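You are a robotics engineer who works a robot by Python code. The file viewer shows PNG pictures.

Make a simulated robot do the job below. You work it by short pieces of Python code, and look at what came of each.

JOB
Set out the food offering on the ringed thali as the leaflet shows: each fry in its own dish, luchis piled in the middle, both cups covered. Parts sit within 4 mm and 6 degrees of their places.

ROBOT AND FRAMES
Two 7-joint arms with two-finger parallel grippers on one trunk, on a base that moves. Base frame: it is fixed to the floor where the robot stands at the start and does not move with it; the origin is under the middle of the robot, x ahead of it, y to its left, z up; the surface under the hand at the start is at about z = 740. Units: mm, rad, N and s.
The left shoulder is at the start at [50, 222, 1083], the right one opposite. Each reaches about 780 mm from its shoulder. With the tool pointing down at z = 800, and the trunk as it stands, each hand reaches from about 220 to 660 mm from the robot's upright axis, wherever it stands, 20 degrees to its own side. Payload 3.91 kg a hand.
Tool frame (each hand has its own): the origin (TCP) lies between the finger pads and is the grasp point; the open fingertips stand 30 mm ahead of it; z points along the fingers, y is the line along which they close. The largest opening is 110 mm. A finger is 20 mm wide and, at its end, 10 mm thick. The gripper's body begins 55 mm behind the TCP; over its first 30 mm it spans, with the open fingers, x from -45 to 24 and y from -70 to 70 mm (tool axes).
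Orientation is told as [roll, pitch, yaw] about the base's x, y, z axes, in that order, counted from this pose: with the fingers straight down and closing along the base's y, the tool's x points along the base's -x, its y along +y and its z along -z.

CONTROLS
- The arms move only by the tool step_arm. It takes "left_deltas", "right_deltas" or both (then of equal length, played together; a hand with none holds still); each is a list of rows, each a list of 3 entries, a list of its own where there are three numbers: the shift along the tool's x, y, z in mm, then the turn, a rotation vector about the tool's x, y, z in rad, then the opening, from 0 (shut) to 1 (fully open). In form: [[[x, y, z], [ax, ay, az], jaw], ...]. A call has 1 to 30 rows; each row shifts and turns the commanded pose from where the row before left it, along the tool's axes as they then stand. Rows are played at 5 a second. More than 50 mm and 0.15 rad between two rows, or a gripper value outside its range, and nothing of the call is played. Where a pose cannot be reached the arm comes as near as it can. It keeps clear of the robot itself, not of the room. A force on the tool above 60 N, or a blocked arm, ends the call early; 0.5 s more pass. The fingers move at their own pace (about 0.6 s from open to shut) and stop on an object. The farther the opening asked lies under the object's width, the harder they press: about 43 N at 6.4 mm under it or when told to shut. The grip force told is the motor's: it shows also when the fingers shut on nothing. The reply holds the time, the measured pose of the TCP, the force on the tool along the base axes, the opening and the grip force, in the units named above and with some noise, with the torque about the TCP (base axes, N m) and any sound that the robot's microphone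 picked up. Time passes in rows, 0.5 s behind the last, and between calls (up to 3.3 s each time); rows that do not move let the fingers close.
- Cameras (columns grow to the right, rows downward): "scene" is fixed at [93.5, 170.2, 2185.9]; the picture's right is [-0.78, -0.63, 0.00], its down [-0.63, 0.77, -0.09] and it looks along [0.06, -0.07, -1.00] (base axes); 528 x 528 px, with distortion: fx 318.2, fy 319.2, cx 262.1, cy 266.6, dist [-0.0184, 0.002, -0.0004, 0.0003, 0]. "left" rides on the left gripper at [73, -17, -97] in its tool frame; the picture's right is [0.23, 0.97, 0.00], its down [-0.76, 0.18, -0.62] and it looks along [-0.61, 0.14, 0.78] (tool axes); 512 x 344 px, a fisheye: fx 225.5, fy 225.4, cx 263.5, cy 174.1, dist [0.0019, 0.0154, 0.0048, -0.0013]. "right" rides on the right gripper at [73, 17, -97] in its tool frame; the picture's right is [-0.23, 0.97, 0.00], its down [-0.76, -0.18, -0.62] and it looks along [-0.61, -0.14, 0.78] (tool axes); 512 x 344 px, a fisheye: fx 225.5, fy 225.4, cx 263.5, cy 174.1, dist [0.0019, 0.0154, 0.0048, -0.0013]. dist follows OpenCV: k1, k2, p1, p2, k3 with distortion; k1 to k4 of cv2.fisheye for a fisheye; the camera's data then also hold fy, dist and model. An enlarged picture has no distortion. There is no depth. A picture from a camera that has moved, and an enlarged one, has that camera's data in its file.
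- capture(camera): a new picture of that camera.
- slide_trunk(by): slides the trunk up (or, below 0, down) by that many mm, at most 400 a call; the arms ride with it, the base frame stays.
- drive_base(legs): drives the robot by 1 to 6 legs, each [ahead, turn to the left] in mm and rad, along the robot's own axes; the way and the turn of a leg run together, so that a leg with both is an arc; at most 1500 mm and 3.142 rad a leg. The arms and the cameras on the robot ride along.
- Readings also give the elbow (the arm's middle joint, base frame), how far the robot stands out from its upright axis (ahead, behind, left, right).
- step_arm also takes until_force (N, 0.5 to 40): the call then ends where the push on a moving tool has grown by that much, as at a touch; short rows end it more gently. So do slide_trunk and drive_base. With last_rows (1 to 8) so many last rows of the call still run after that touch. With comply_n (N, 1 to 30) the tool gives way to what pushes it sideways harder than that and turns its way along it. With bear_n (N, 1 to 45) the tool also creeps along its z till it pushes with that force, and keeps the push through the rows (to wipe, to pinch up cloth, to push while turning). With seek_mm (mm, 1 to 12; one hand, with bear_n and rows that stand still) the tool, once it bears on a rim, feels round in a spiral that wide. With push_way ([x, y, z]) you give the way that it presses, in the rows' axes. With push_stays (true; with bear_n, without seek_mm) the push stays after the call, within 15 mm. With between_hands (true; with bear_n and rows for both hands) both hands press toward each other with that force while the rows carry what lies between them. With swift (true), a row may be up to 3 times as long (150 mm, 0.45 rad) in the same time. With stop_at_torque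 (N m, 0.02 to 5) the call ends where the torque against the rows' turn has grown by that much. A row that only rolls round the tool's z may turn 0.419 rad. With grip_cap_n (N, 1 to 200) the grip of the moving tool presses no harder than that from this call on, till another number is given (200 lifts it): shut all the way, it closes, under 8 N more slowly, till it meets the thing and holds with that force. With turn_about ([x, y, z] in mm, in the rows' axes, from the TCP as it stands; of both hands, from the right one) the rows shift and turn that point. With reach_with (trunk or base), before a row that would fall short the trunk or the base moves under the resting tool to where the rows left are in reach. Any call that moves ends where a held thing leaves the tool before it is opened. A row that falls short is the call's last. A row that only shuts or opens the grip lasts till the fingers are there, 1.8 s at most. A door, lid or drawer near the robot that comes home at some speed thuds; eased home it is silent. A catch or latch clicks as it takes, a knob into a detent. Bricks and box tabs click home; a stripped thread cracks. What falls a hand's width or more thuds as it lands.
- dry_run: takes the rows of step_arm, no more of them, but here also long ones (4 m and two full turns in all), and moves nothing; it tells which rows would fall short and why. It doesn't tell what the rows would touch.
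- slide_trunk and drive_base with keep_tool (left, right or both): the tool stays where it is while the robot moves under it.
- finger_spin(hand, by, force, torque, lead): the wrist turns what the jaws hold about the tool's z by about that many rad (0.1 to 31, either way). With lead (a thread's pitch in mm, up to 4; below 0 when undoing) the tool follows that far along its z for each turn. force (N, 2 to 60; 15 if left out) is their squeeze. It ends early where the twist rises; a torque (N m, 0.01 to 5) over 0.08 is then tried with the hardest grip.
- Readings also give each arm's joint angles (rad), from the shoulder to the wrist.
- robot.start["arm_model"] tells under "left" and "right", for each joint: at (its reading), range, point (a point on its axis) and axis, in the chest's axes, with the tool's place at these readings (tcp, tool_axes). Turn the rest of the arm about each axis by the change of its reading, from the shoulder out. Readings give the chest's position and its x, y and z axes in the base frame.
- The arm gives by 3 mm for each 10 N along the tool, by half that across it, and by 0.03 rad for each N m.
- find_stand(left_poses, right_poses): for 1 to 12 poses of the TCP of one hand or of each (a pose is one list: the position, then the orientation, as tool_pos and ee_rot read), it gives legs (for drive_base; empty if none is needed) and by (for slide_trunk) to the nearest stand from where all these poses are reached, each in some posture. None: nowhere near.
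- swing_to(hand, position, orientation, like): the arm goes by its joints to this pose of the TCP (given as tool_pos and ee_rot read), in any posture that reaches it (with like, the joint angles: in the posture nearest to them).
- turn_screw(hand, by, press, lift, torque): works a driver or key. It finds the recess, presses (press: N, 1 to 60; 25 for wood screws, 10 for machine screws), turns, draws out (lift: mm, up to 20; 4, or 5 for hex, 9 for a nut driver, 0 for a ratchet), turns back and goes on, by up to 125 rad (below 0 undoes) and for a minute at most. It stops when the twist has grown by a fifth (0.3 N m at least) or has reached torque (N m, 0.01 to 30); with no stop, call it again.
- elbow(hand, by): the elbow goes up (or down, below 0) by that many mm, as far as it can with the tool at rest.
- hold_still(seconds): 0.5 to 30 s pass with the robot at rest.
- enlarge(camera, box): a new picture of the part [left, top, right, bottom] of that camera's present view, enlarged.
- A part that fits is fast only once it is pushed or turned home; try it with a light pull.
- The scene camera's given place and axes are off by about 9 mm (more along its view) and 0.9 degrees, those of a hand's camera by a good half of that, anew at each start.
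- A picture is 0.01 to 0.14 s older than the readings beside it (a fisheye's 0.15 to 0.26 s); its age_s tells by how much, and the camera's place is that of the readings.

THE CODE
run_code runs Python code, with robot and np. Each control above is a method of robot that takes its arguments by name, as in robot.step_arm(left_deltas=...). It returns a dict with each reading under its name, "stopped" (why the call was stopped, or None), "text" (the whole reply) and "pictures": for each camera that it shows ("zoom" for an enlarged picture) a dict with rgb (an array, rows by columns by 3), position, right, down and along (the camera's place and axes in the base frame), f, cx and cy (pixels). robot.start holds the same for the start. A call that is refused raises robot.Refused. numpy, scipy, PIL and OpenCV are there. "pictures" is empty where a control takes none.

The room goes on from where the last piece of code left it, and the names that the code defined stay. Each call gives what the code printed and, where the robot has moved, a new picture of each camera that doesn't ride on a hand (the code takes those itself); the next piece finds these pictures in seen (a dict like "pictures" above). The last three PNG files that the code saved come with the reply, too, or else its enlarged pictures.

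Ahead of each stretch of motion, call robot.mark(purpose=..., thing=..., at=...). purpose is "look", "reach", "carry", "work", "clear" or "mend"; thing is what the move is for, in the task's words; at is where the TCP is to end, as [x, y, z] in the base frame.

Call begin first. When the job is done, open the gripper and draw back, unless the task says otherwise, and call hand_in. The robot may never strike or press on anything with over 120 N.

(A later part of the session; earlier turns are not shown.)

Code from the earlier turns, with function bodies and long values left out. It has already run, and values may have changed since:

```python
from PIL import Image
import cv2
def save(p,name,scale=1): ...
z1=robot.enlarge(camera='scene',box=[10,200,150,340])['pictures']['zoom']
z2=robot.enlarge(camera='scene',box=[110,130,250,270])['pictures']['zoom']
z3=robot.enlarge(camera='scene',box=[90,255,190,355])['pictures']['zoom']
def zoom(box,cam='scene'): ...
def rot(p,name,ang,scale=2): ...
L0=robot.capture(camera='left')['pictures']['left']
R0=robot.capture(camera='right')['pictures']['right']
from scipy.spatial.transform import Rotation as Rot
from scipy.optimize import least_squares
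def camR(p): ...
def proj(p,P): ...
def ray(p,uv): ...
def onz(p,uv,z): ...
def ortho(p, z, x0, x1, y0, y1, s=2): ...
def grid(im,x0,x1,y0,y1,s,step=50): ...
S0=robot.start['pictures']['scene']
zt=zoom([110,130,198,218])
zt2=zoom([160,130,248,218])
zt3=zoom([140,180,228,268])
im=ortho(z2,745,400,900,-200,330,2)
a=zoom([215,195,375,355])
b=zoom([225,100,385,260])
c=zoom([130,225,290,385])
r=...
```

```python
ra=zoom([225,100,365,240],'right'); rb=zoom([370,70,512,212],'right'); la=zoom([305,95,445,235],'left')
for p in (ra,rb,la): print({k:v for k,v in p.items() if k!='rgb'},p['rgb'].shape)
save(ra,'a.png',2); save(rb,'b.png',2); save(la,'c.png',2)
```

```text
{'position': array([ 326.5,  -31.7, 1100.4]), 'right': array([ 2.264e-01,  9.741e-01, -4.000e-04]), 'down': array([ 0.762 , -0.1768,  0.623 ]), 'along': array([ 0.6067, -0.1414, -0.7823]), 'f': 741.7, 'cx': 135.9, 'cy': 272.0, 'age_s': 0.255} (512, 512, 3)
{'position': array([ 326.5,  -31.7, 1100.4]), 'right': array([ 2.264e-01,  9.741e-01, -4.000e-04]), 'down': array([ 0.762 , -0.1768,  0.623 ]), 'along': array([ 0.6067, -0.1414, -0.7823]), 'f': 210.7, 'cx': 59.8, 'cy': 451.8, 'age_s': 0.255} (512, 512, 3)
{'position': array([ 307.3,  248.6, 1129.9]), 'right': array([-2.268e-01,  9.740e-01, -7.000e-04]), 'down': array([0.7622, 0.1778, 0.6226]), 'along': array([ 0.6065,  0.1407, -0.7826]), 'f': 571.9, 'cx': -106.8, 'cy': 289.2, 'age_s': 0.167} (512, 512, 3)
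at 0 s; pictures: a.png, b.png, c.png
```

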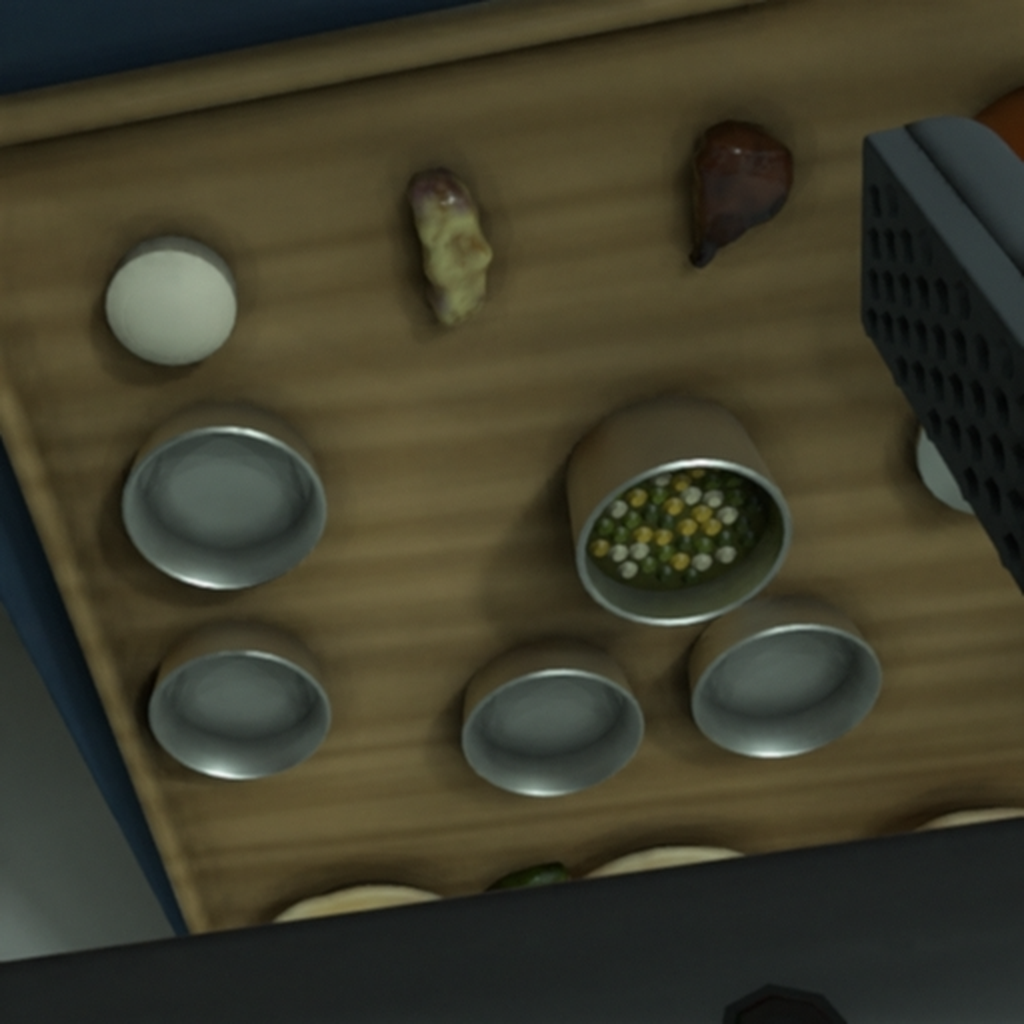

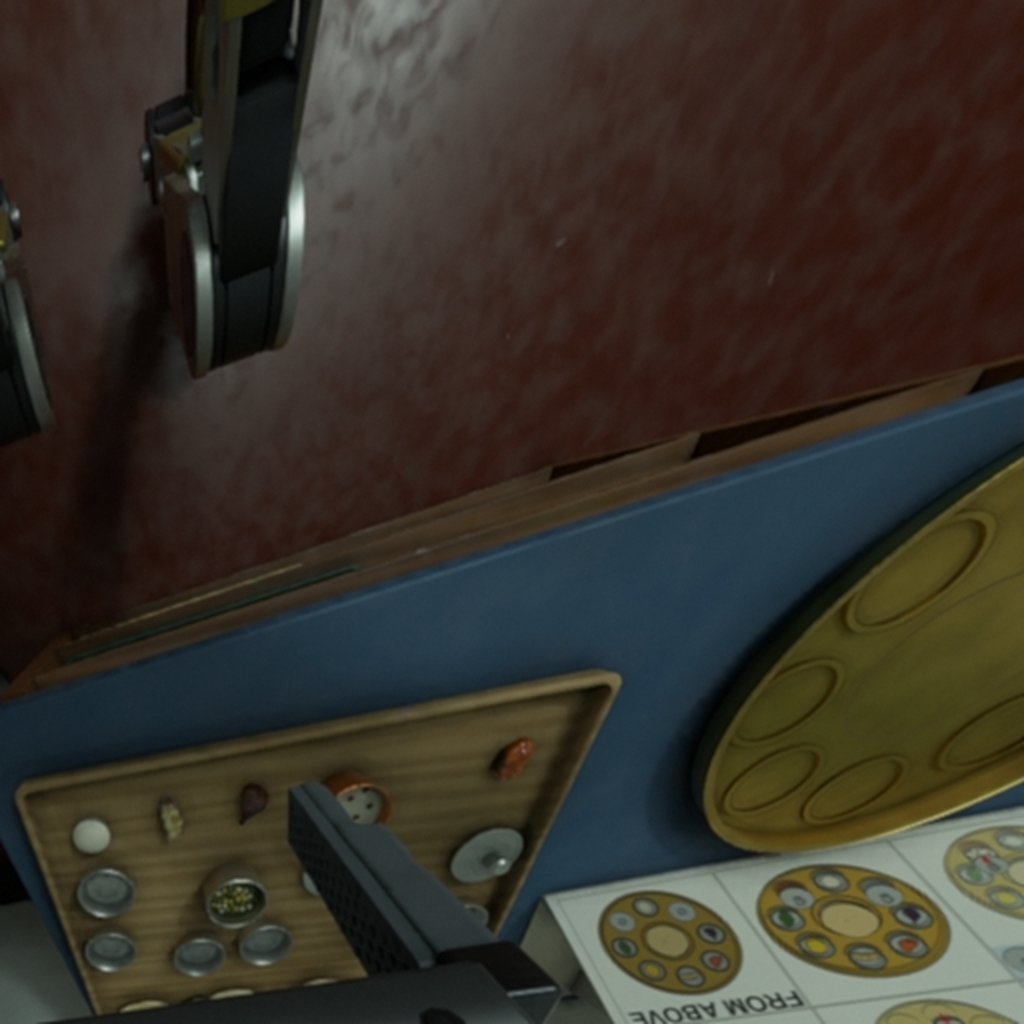

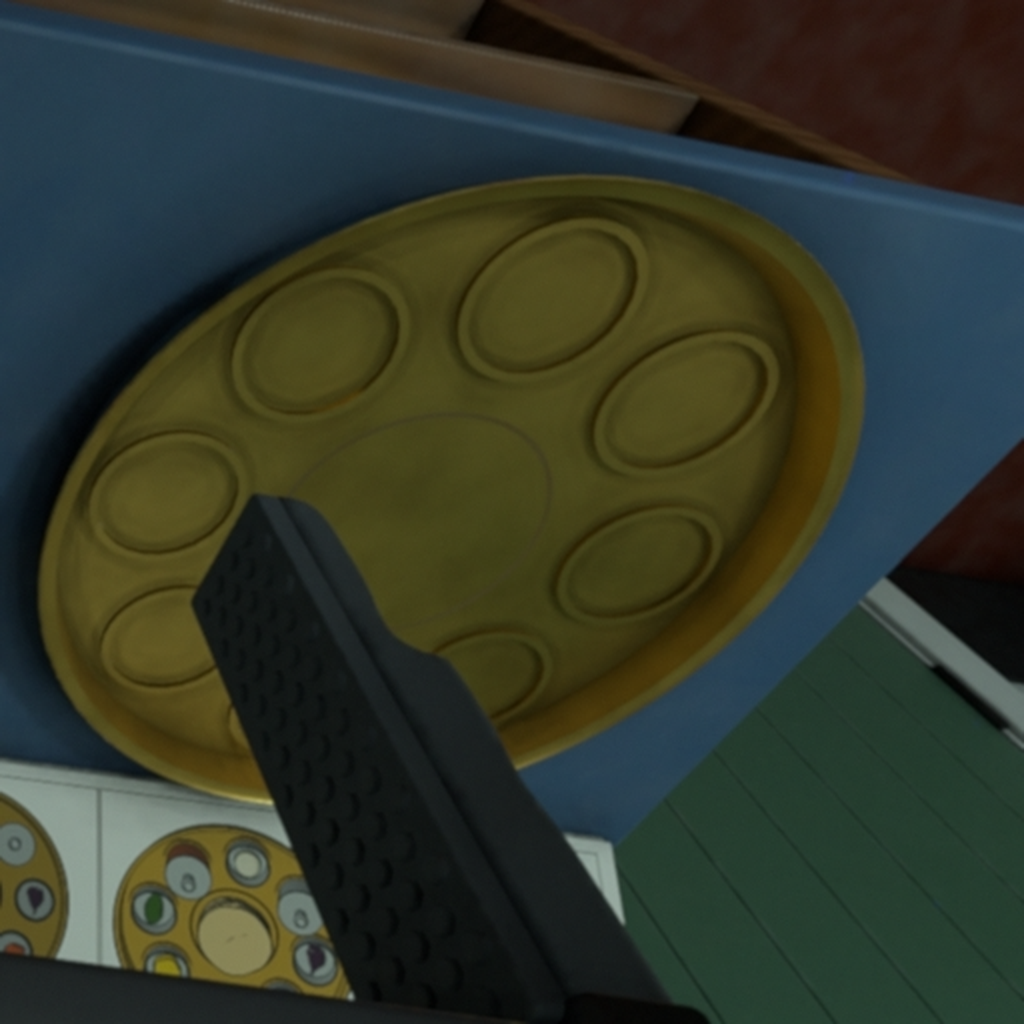

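```python
def mosaic(pics,z,x0,x1,y0,y1,s=2):
    xs=np.arange(x1,x0,-1/s); ys=np.arange(y1,y0,-1/s)
    X,Y=np.meshgrid(xs,ys,indexing='ij'); P=np.c_[X.ravel(),Y.ravel(),np.full(X.size,z)]
    out=np.zeros(X.shape+(3,),np.uint8)
    for p in sorted(pics,key=lambda p:p['f']):
        uv=proj(p,P).astype(np.float32); u=uv[:,0].reshape(X.shape); v=uv[:,1].reshape(X.shape)
        h,w=p['rgb'].shape[:2]
        m=(u>1)&(u<w-2)&(v>1)&(v<h-2)&(((P-p['position'])@np.asarray(p['along']))>0).reshape(X.shape)
        im=cv2.remap(p['rgb'].astype(np.uint8),u,v,cv2.INTER_CUBIC); out[m]=im[m]
    return out
def bright(im,g=0.75):
    return (255*(im/255.)**g).astype(np.uint8)
def show(pics,z,x0,x1,y0,y1,s,name,step=50,g=0.8):
    im=grid(bright(mosaic(pics,z,x0,x1,y0,y1,s),g),x0,x1,y0,y1,s,step); Image.fromarray(im).save(name); return im
Rset=[R0,ra,rb,zoom([390,75,470,175],'right'),zoom([305,95,405,195],'right'),zoom([440,60,512,180],'right'),zoom([170,70,270,170],'right')]
Lset=[L0,la,zoom([50,50,170,170],'left'),zoom([70,130,170,230],'left'),zoom([170,140,280,250],'left'),zoom([190,90,290,190],'left'),zoom([390,80,480,170],'left')]
Sset=[S0,z1,z2,z3,zt,zt2,zt3]
show(Rset,745,350,800,-200,350,2,'a.png'); show(Lset,745,350,870,-200,350,2,'b.png'); show(Lset,745,330,750,330,800,2,'c.png');
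```

```text
at 0 s; pictures: a.png, b.png, c.png
```

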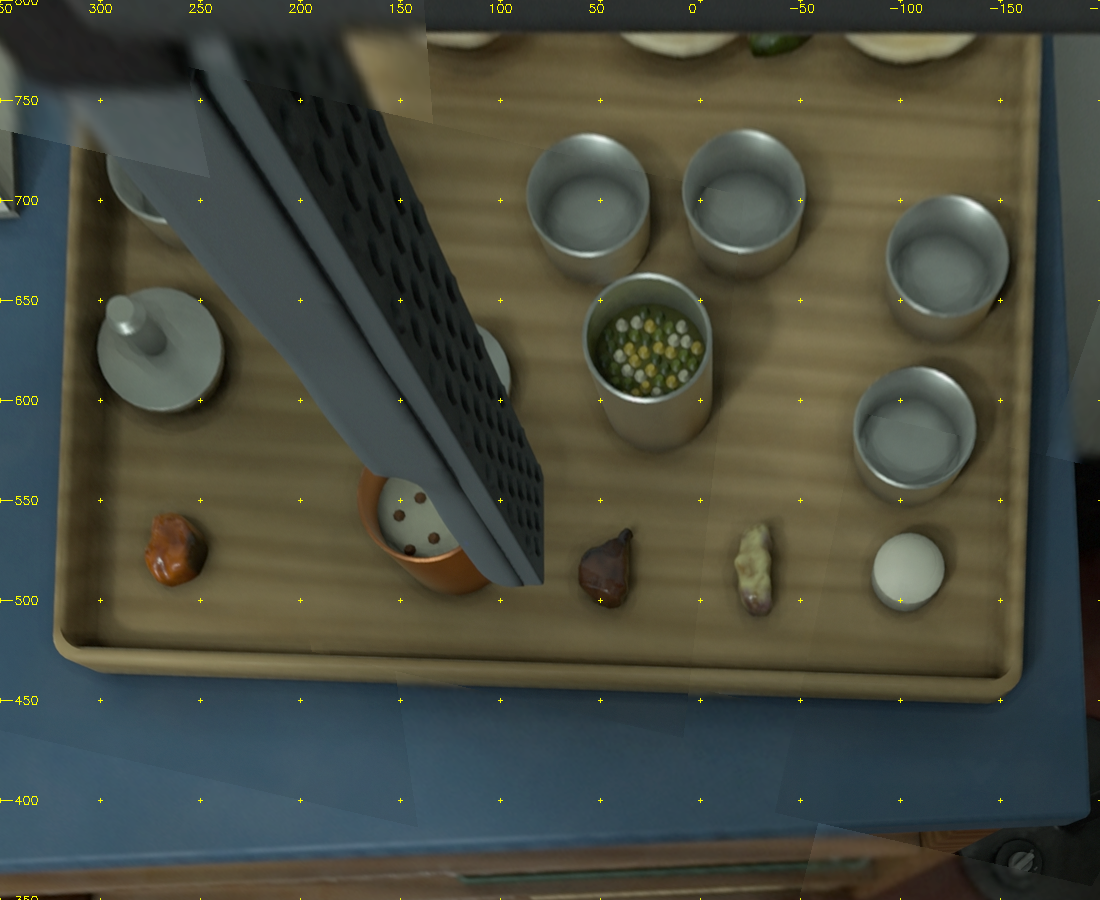

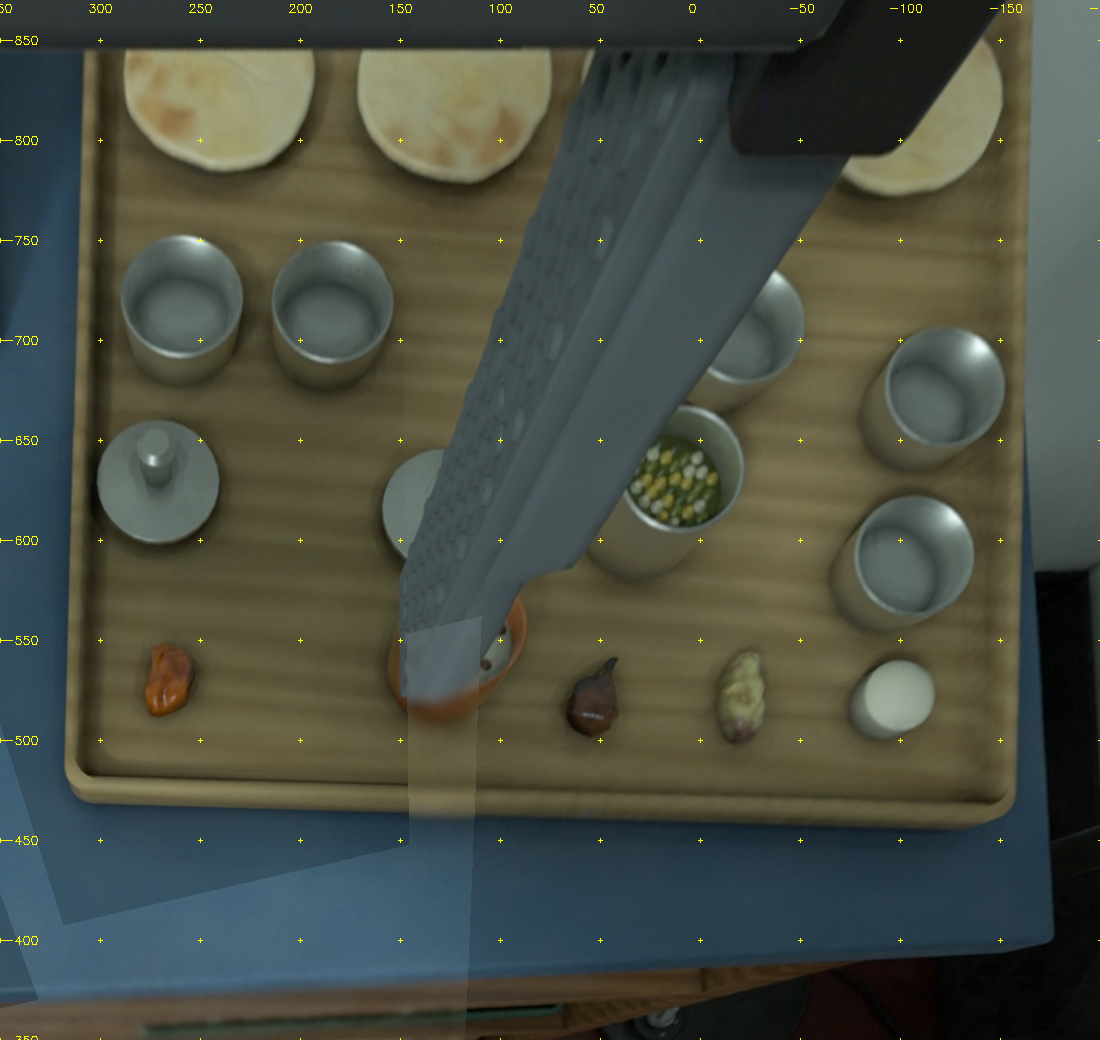

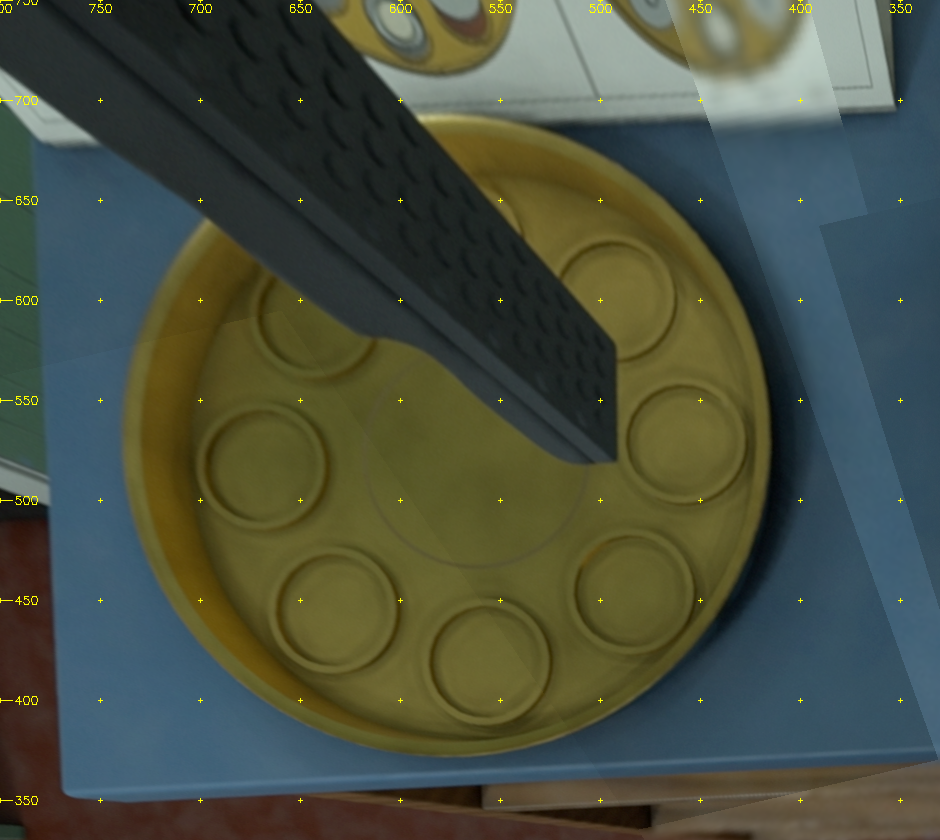

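```python
D0=np.diag([-1.,1,-1])
def toolR(rpy): return Rot.from_euler('xyz',rpy).as_matrix()@D0
def tpose(r,h): return np.array(r[h+'_tool_pos'],float),toolR(r[h+'_ee_rot'])
st=robot.start
for h,p in (('left',L0),('right',R0)):
    t,R=tpose(st,h); print(h,R.T@(p['position']-t),(R.T@camR(p)).T.round(4))
fa=zoom([150,135,215,200],'right'); fb=zoom([330,100,395,165],'right')
t,R=tpose(st,'right')
def mark(p,pts,name,s=2,g=0.6):
    im=cv2.resize(bright(p['rgb'].astype(np.uint8),g),None,fx=s,fy=s,interpolation=cv2.INTER_CUBIC)
    for u,v in proj(p,pts):
        cv2.drawMarker(im,(int(round((u+.5)*s-.5)),int(round((v+.5)*s-.5))),(255,0,0),cv2.MARKER_CROSS,12,1)
    Image.fromarray(im).save(name)
pts=[t+R@np.array([x,y,z]) for x in(-10,10) for y in (-55,55) for z in (30,20,10,0)]+[t+R@np.array([x,y,30]) for x in(-10,10) for y in (-65,65)]
mark(fa,pts,'a.png'); mark(fb,pts,'b.png')
fc=zoom([90,100,450,280],'right'); mark(fc,pts,'c.png')
```

```text
left [ 76.3        -16.30259182 -97.4163513 ] [[ 0.2267  0.974   0.0016]
 [-0.7621  0.1785 -0.6224]
 [-0.6065  0.1399  0.7827]]
right [ 72.70206362  15.49796503 -97.95730205] [[-0.2264  0.974   0.0016]
 [-0.7626 -0.1762 -0.6224]
 [-0.6059 -0.1422  0.7827]]
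at 0 s; pictures: a.png, b.png, c.png
```

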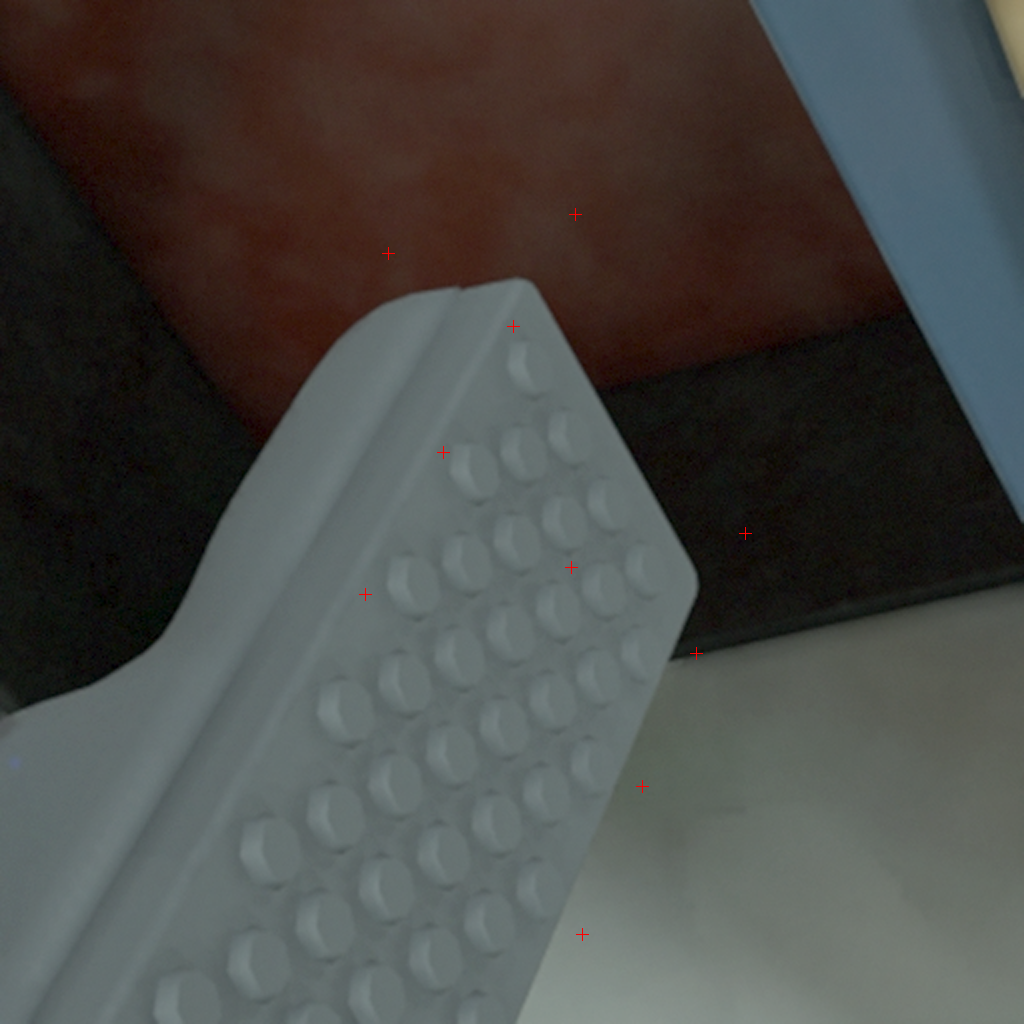

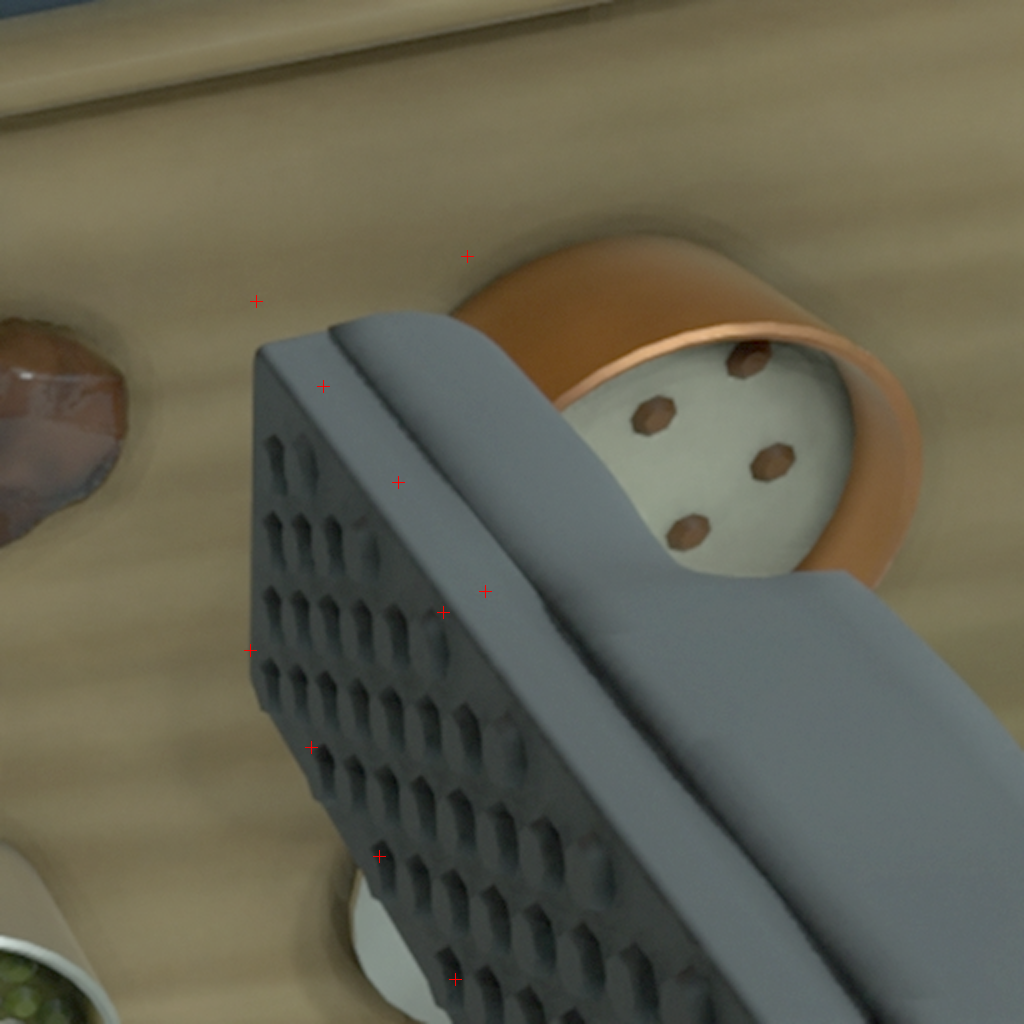

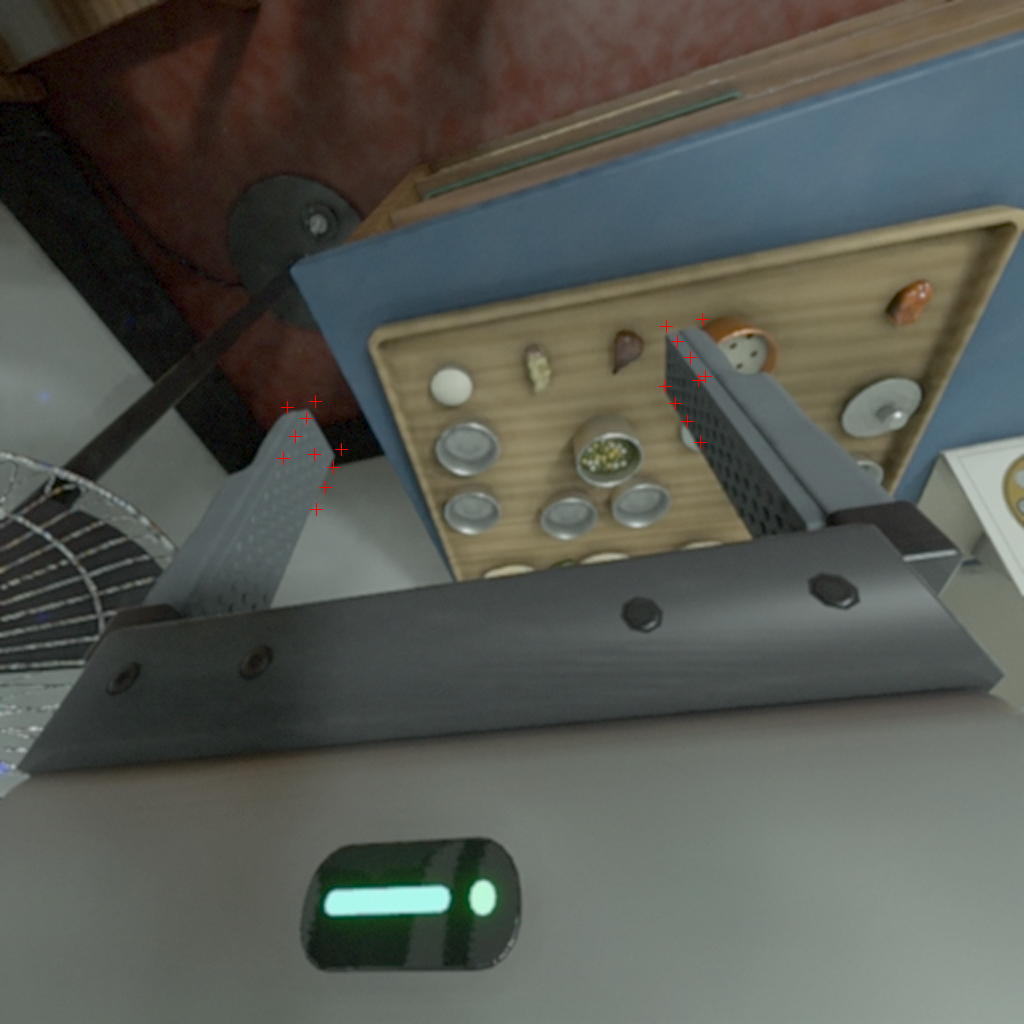

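```python
fd=zoom([110,140,215,245],'right'); fe=zoom([335,105,445,215],'right')
mark(fd,pts,'a.png'); mark(fe,pts,'b.png')
ff=zoom([20,0,300,110],'right'); Image.fromarray(cv2.resize(bright(ff['rgb'],0.5),None,fx=2,fy=2,interpolation=cv2.INTER_CUBIC)).save('c.png')
```

```text
at 0 s; pictures: a.png, b.png, c.png
```

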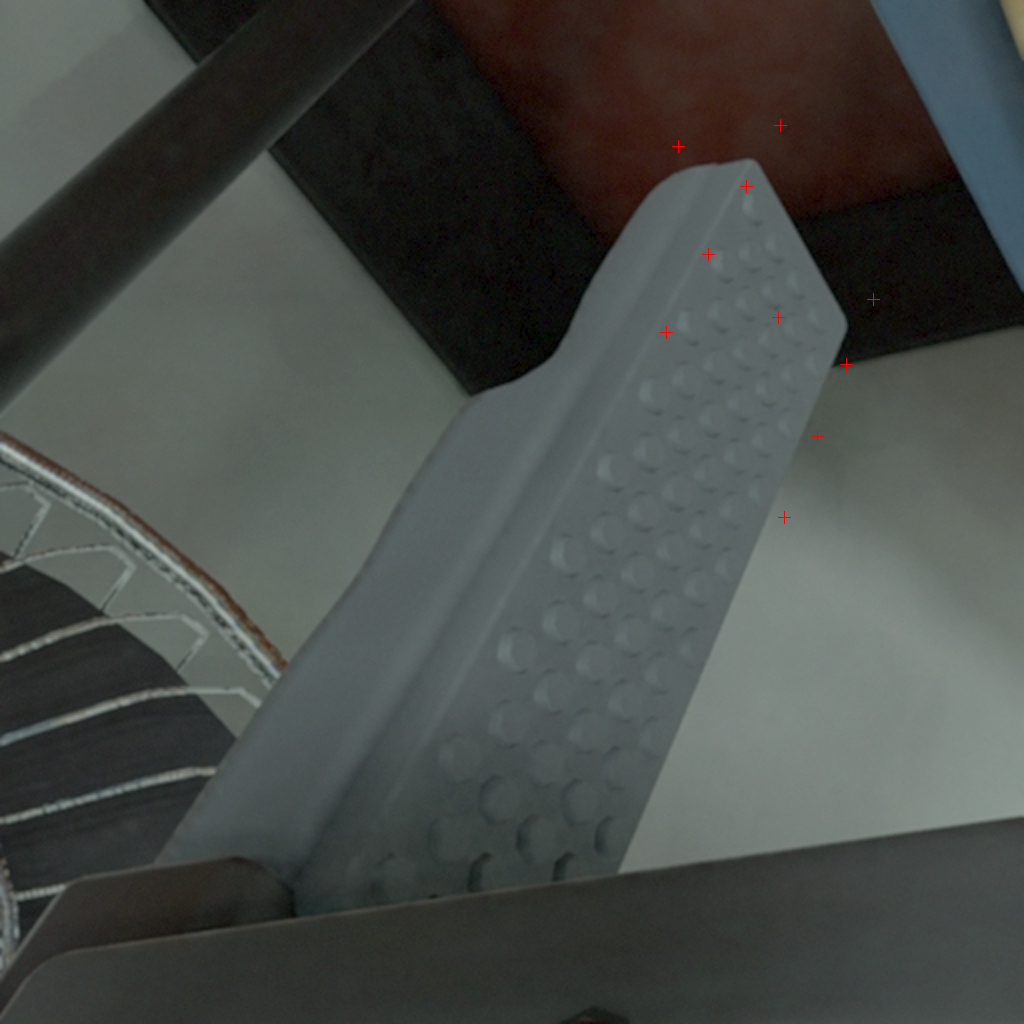

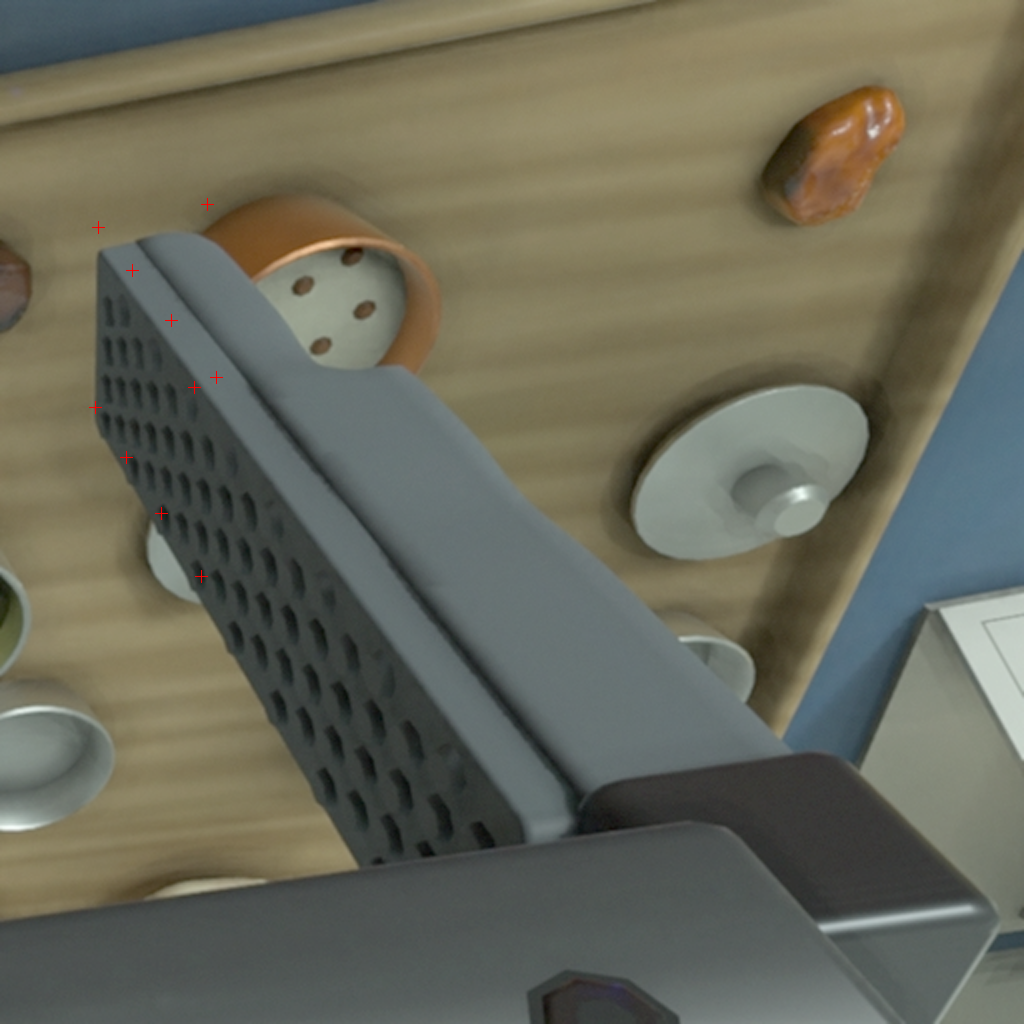

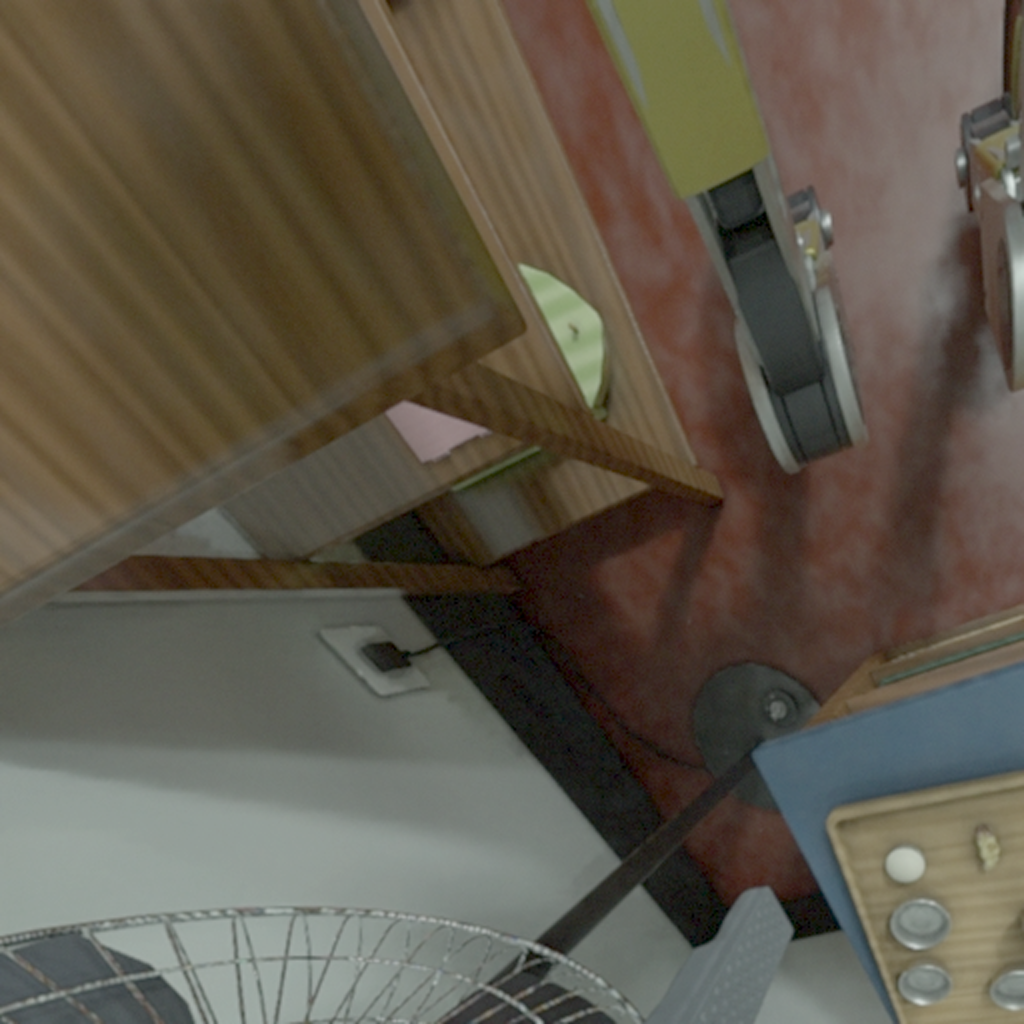

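```python
from scipy.ndimage import map_coordinates, gaussian_filter
def camray(p,uv):  # ray in camera frame
    return ray(p,uv)@camR(p)
def px2(uv,s=2): return (np.array(uv,float)+.5)/s-.5
t,R=tpose(st,'right')
Rc0=R.T@camR(R0); pc0=np.array([73,17,-97.])
# finger edge observations: (camera ray, point on line, line dir)
FO=[]
def addl(p,uvs,P,d):
    for r in camray(p,px2(uvs)): FO.append((r,np.array(P,float),np.array(d,float)))
addl(fa,[(535,287),(615,426),(693,563)],(0,-55,30),(1,0,0))
addl(fa,[(692,603),(605,808),(518,1018)],(-10,-55,0),(0,0,1))
addl(fd,[(832,365),(720,632),(620,870)],(-10,-55,0),(0,0,1))
addl(fa,[(505,312),(330,620),(110,1012)],(10,-55,0),(0,0,1))
addl(fd,[(660,322),(520,572),(400,785)],(10,-55,0),(0,0,1))
addl(fb,[(255,365),(253,520),(251,670)],(0,55,30),(1,0,0))
addl(fb,[(290,745),(350,850),(430,985)],(-10,55,0),(0,0,1))
addl(fe,[(215,622),(290,750),(355,858)],(-10,55,0),(0,0,1))
addl(fb,[(275,370),(500,683),(740,1015)],(10,55,0),(0,0,1))
addl(fe,[(250,448),(400,655),(515,815)],(10,55,0),(0,0,1))
def fres(pc,Rc,FO=FO):
    o=[]
    for r,P,d in FO:
        n=np.cross(Rc@r,d); n/=np.linalg.norm(n); o.append((P-pc)@n)
    return np.array(o)
def f(x): return np.r_[fres(pc0+x[:3],Rot.from_rotvec(x[3:]).as_matrix()@Rc0)/0.2,x[:3]/5,x[3:]/0.009]
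s=least_squares(f,np.zeros(6)); print(s.x[:3],np.degrees(s.x[3:])); print((s.fun[:-6]*0.2).round(2)); 
C=np.linalg.inv(s.jac.T@s.jac); print(np.sqrt(np.diag(C)))

def circfit(im,c,r,s,x1,y1,w=2.0,pol=0,arc=None,chan=None,sig=0.7,it=3,fixr=False):
    # c=(x,y) mm in ortho picture im; returns x,y,r,rms,points
    g=im.astype(float); g=g.mean(2) if chan is None else g@np.array(chan,float)
    g=gaussian_filter(g,sig)
    c=np.array(c,float); A=np.radians(np.arange(0,360,3.))
    if arc is not None:
        A=np.concatenate([np.radians(np.arange(a,b,3.)) for a,b in arc])
    for k in range(it):
        rr=r+np.arange(-w,w+1e-6,0.1)
        X=c[0]+np.outer(np.cos(A),rr); Y=c[1]+np.outer(np.sin(A),rr)
        pr=map_coordinates(g,[(x1-X)*s,(y1-Y)*s],order=3,mode='nearest')
        gr=np.gradient(pr,axis=1); sc=np.abs(gr) if pol==0 else pol*gr
        j=sc.argmax(1); ok=(j>0)&(j<len(rr)-1)
        P=np.c_[X[np.arange(len(A)),j],Y[np.arange(len(A)),j]][ok]
        r0=r
        q=least_squares(lambda q:np.r_[np.hypot(P[:,0]-q[0],P[:,1]-q[1])-q[2],(q[2]-r0)*(100 if fixr else 0)],[c[0],c[1],r],loss='cauchy',f_scale=0.25)
        c=q.x[:2]; r=q.x[2]; w=max(w*0.7,0.9)
    return c[0],c[1],r,np.median(np.abs(q.fun)),P
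def fitc(pics,z,c,r,s=4,**kw):
    m=r+9; x0,x1,y0,y1=c[0]-m,c[0]+m,c[1]-m,c[1]+m
    im=mosaic(pics,z,x0,x1,y0,y1,s); o=circfit(im,c,r,s,x1,y1,**kw)
    v=bright(im,0.7).copy()
    for a in np.radians(np.arange(0,360,6)):
        cv2.circle(v,(int(round((y1-o[1]-o[2]*np.sin(a))*s)),int(round((x1-o[0]-o[2]*np.cos(a))*s))),1,(255,0,0),-1)
    return np.array(o[:4]),v
def tile(vs,name,n=4,sz=260):
    vs=[cv2.resize(v,(sz,sz),interpolation=cv2.INTER_AREA if v.shape[0]>sz else cv2.INTER_CUBIC) for v in vs]
    while len(vs)%n: vs.append(np.zeros((sz,sz,3),np.uint8))
    Image.fromarray(np.vstack([np.hstack(vs[i:i+n]) for i in range(0,len(vs),n)])).save(name)
init={'S':{'A':(679.5,243.7,29.2),'B':(676.5,171,29.2),'C':(664,45.7,29.2),'D':(666.5,-28.7,29.2),'E':(635.5,-126,29.2),'cupS':(587,12.7,29.5),'cupC':(514.5,115,29.7),'lid1':(595.5,255.7,29.8),'lid2':(581.5,116.3,29.8)},
'R':{'C':(703,55.7,30.7),'D':(704.5,-22,30.7),'E':(672,-123.5,30.5),'F':(586.7,-107,30.5),'cupS':(631.5,26.3,32),'lid1':(625.5,269.7,31.3)},
'L':{'A':(722,259,30.5),'B':(719,183.5,30.3),'E':(677,-122,29.7),'F':(592,-107,29.8),'lid1':(629.5,271,30.5)}}
sets={'S':Sset,'R':Rset,'L':Lset}; obs0={}; vs=[]
for k in init:
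    for n,(x,y,r) in init[k].items():
        o,v=fitc(sets[k],745,(x,y),r,w=1.2,pol=-1); obs0[k,n]=o; vs.append(v); print(k,n,o.round(2))
tile(vs,'a.png',5,220)
```

```text
[0.33297346 1.10809439 4.05758329] [ 0.35834147 -0.47846058  0.354208  ]
[ 0.05 -0.01 -0.03  0.15  0.23  0.22  0.17  0.25  0.32 -0.31 -0.2  -0.17
 -0.19 -0.17 -0.13 -0.01 -0.    0.01 -0.21 -0.13 -0.15 -0.29 -0.24 -0.3
  0.23  0.35  0.41 -0.09  0.04  0.15]
[0.29981335 0.50252611 0.31285144 0.00196801 0.00303376 0.00337187]
S A [6.7931e+02 2.4418e+02 2.9100e+01 1.9000e-01]
S B [6.7684e+02 1.7149e+02 2.9140e+01 1.1000e-01]
S C [6.6395e+02 4.5970e+01 2.9200e+01 1.1000e-01]
S D [ 6.6643e+02 -2.8400e+01  2.9200e+01  1.0000e-01]
S E [ 6.3578e+02 -1.2576e+02  2.9160e+01  1.0000e-01]
S cupS [5.8714e+02 1.3450e+01 2.9440e+01 1.1000e-01]
S cupC [5.1443e+02 1.1606e+02 2.9380e+01 1.2000e-01]
S lid1 [5.9511e+02 2.5605e+02 2.9580e+01 1.0000e-01]
S lid2 [580.97 116.57  29.57   0.  ]
R C [7.0242e+02 5.6390e+01 3.0720e+01 1.1000e-01]
R D [ 7.0463e+02 -2.1600e+01  3.0730e+01  2.0000e-01]
R E [ 6.7202e+02 -1.2339e+02  3.0620e+01  1.8000e-01]
R F [ 5.8623e+02 -1.0715e+02  3.0580e+01  1.2000e-01]
R cupS [6.3117e+02 2.6770e+01 3.2390e+01 1.1000e-01]
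R lid1 [6.2579e+02 2.7053e+02 3.0780e+01 1.0000e-01]
L A [7.2179e+02 2.5937e+02 3.0430e+01 1.9000e-01]
L B [7.1906e+02 1.8394e+02 3.0350e+01 1.2000e-01]
L E [ 6.7662e+02 -1.2213e+02  3.0090e+01  1.9000e-01]
L F [ 5.9225e+02 -1.0673e+02  2.9970e+01  1.0000e-01]
L lid1 [6.2973e+02 2.7121e+02 3.0410e+01 1.0000e-01]
at 0 s; pictures: a.png
```

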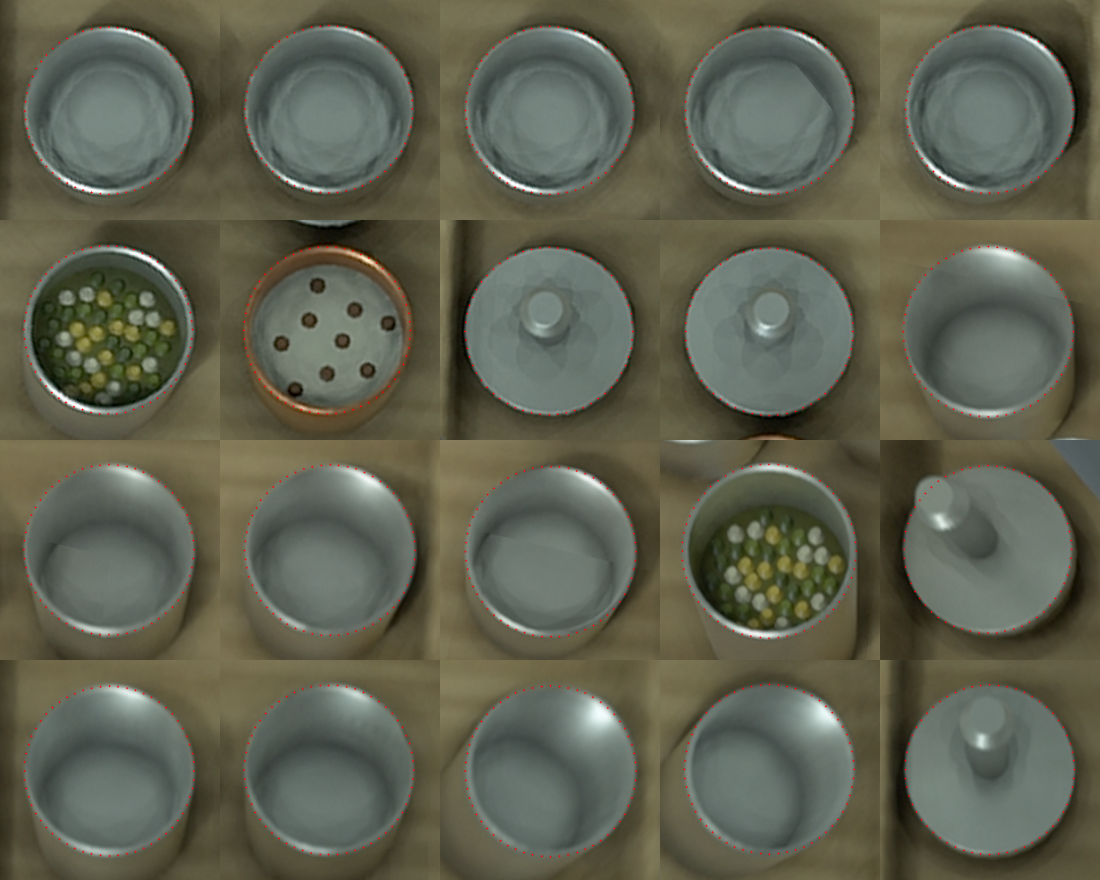

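```python
np.set_printoptions(suppress=True,precision=2,linewidth=150)
lz=zoom([340,105,400,165],'left'); Image.fromarray(cv2.resize(bright(lz['rgb'],0.6),None,fx=2,fy=2,interpolation=cv2.INTER_CUBIC)).save('a.png')
zth=zoom([96,262,184,350]); Sset.append(zth)
im=mosaic([zth],745,330,660,385,715,3.2); im=np.clip((im.astype(float)-40)*2.2,0,255).astype(np.uint8); Image.fromarray(grid(im,330,660,385,715,3.2)).save('b.png')
lf=zoom([100,232,142,274]); rot(lf,'c.png',-51,2)
```

```text
at 0 s; pictures: a.png, b.png, c.png
```

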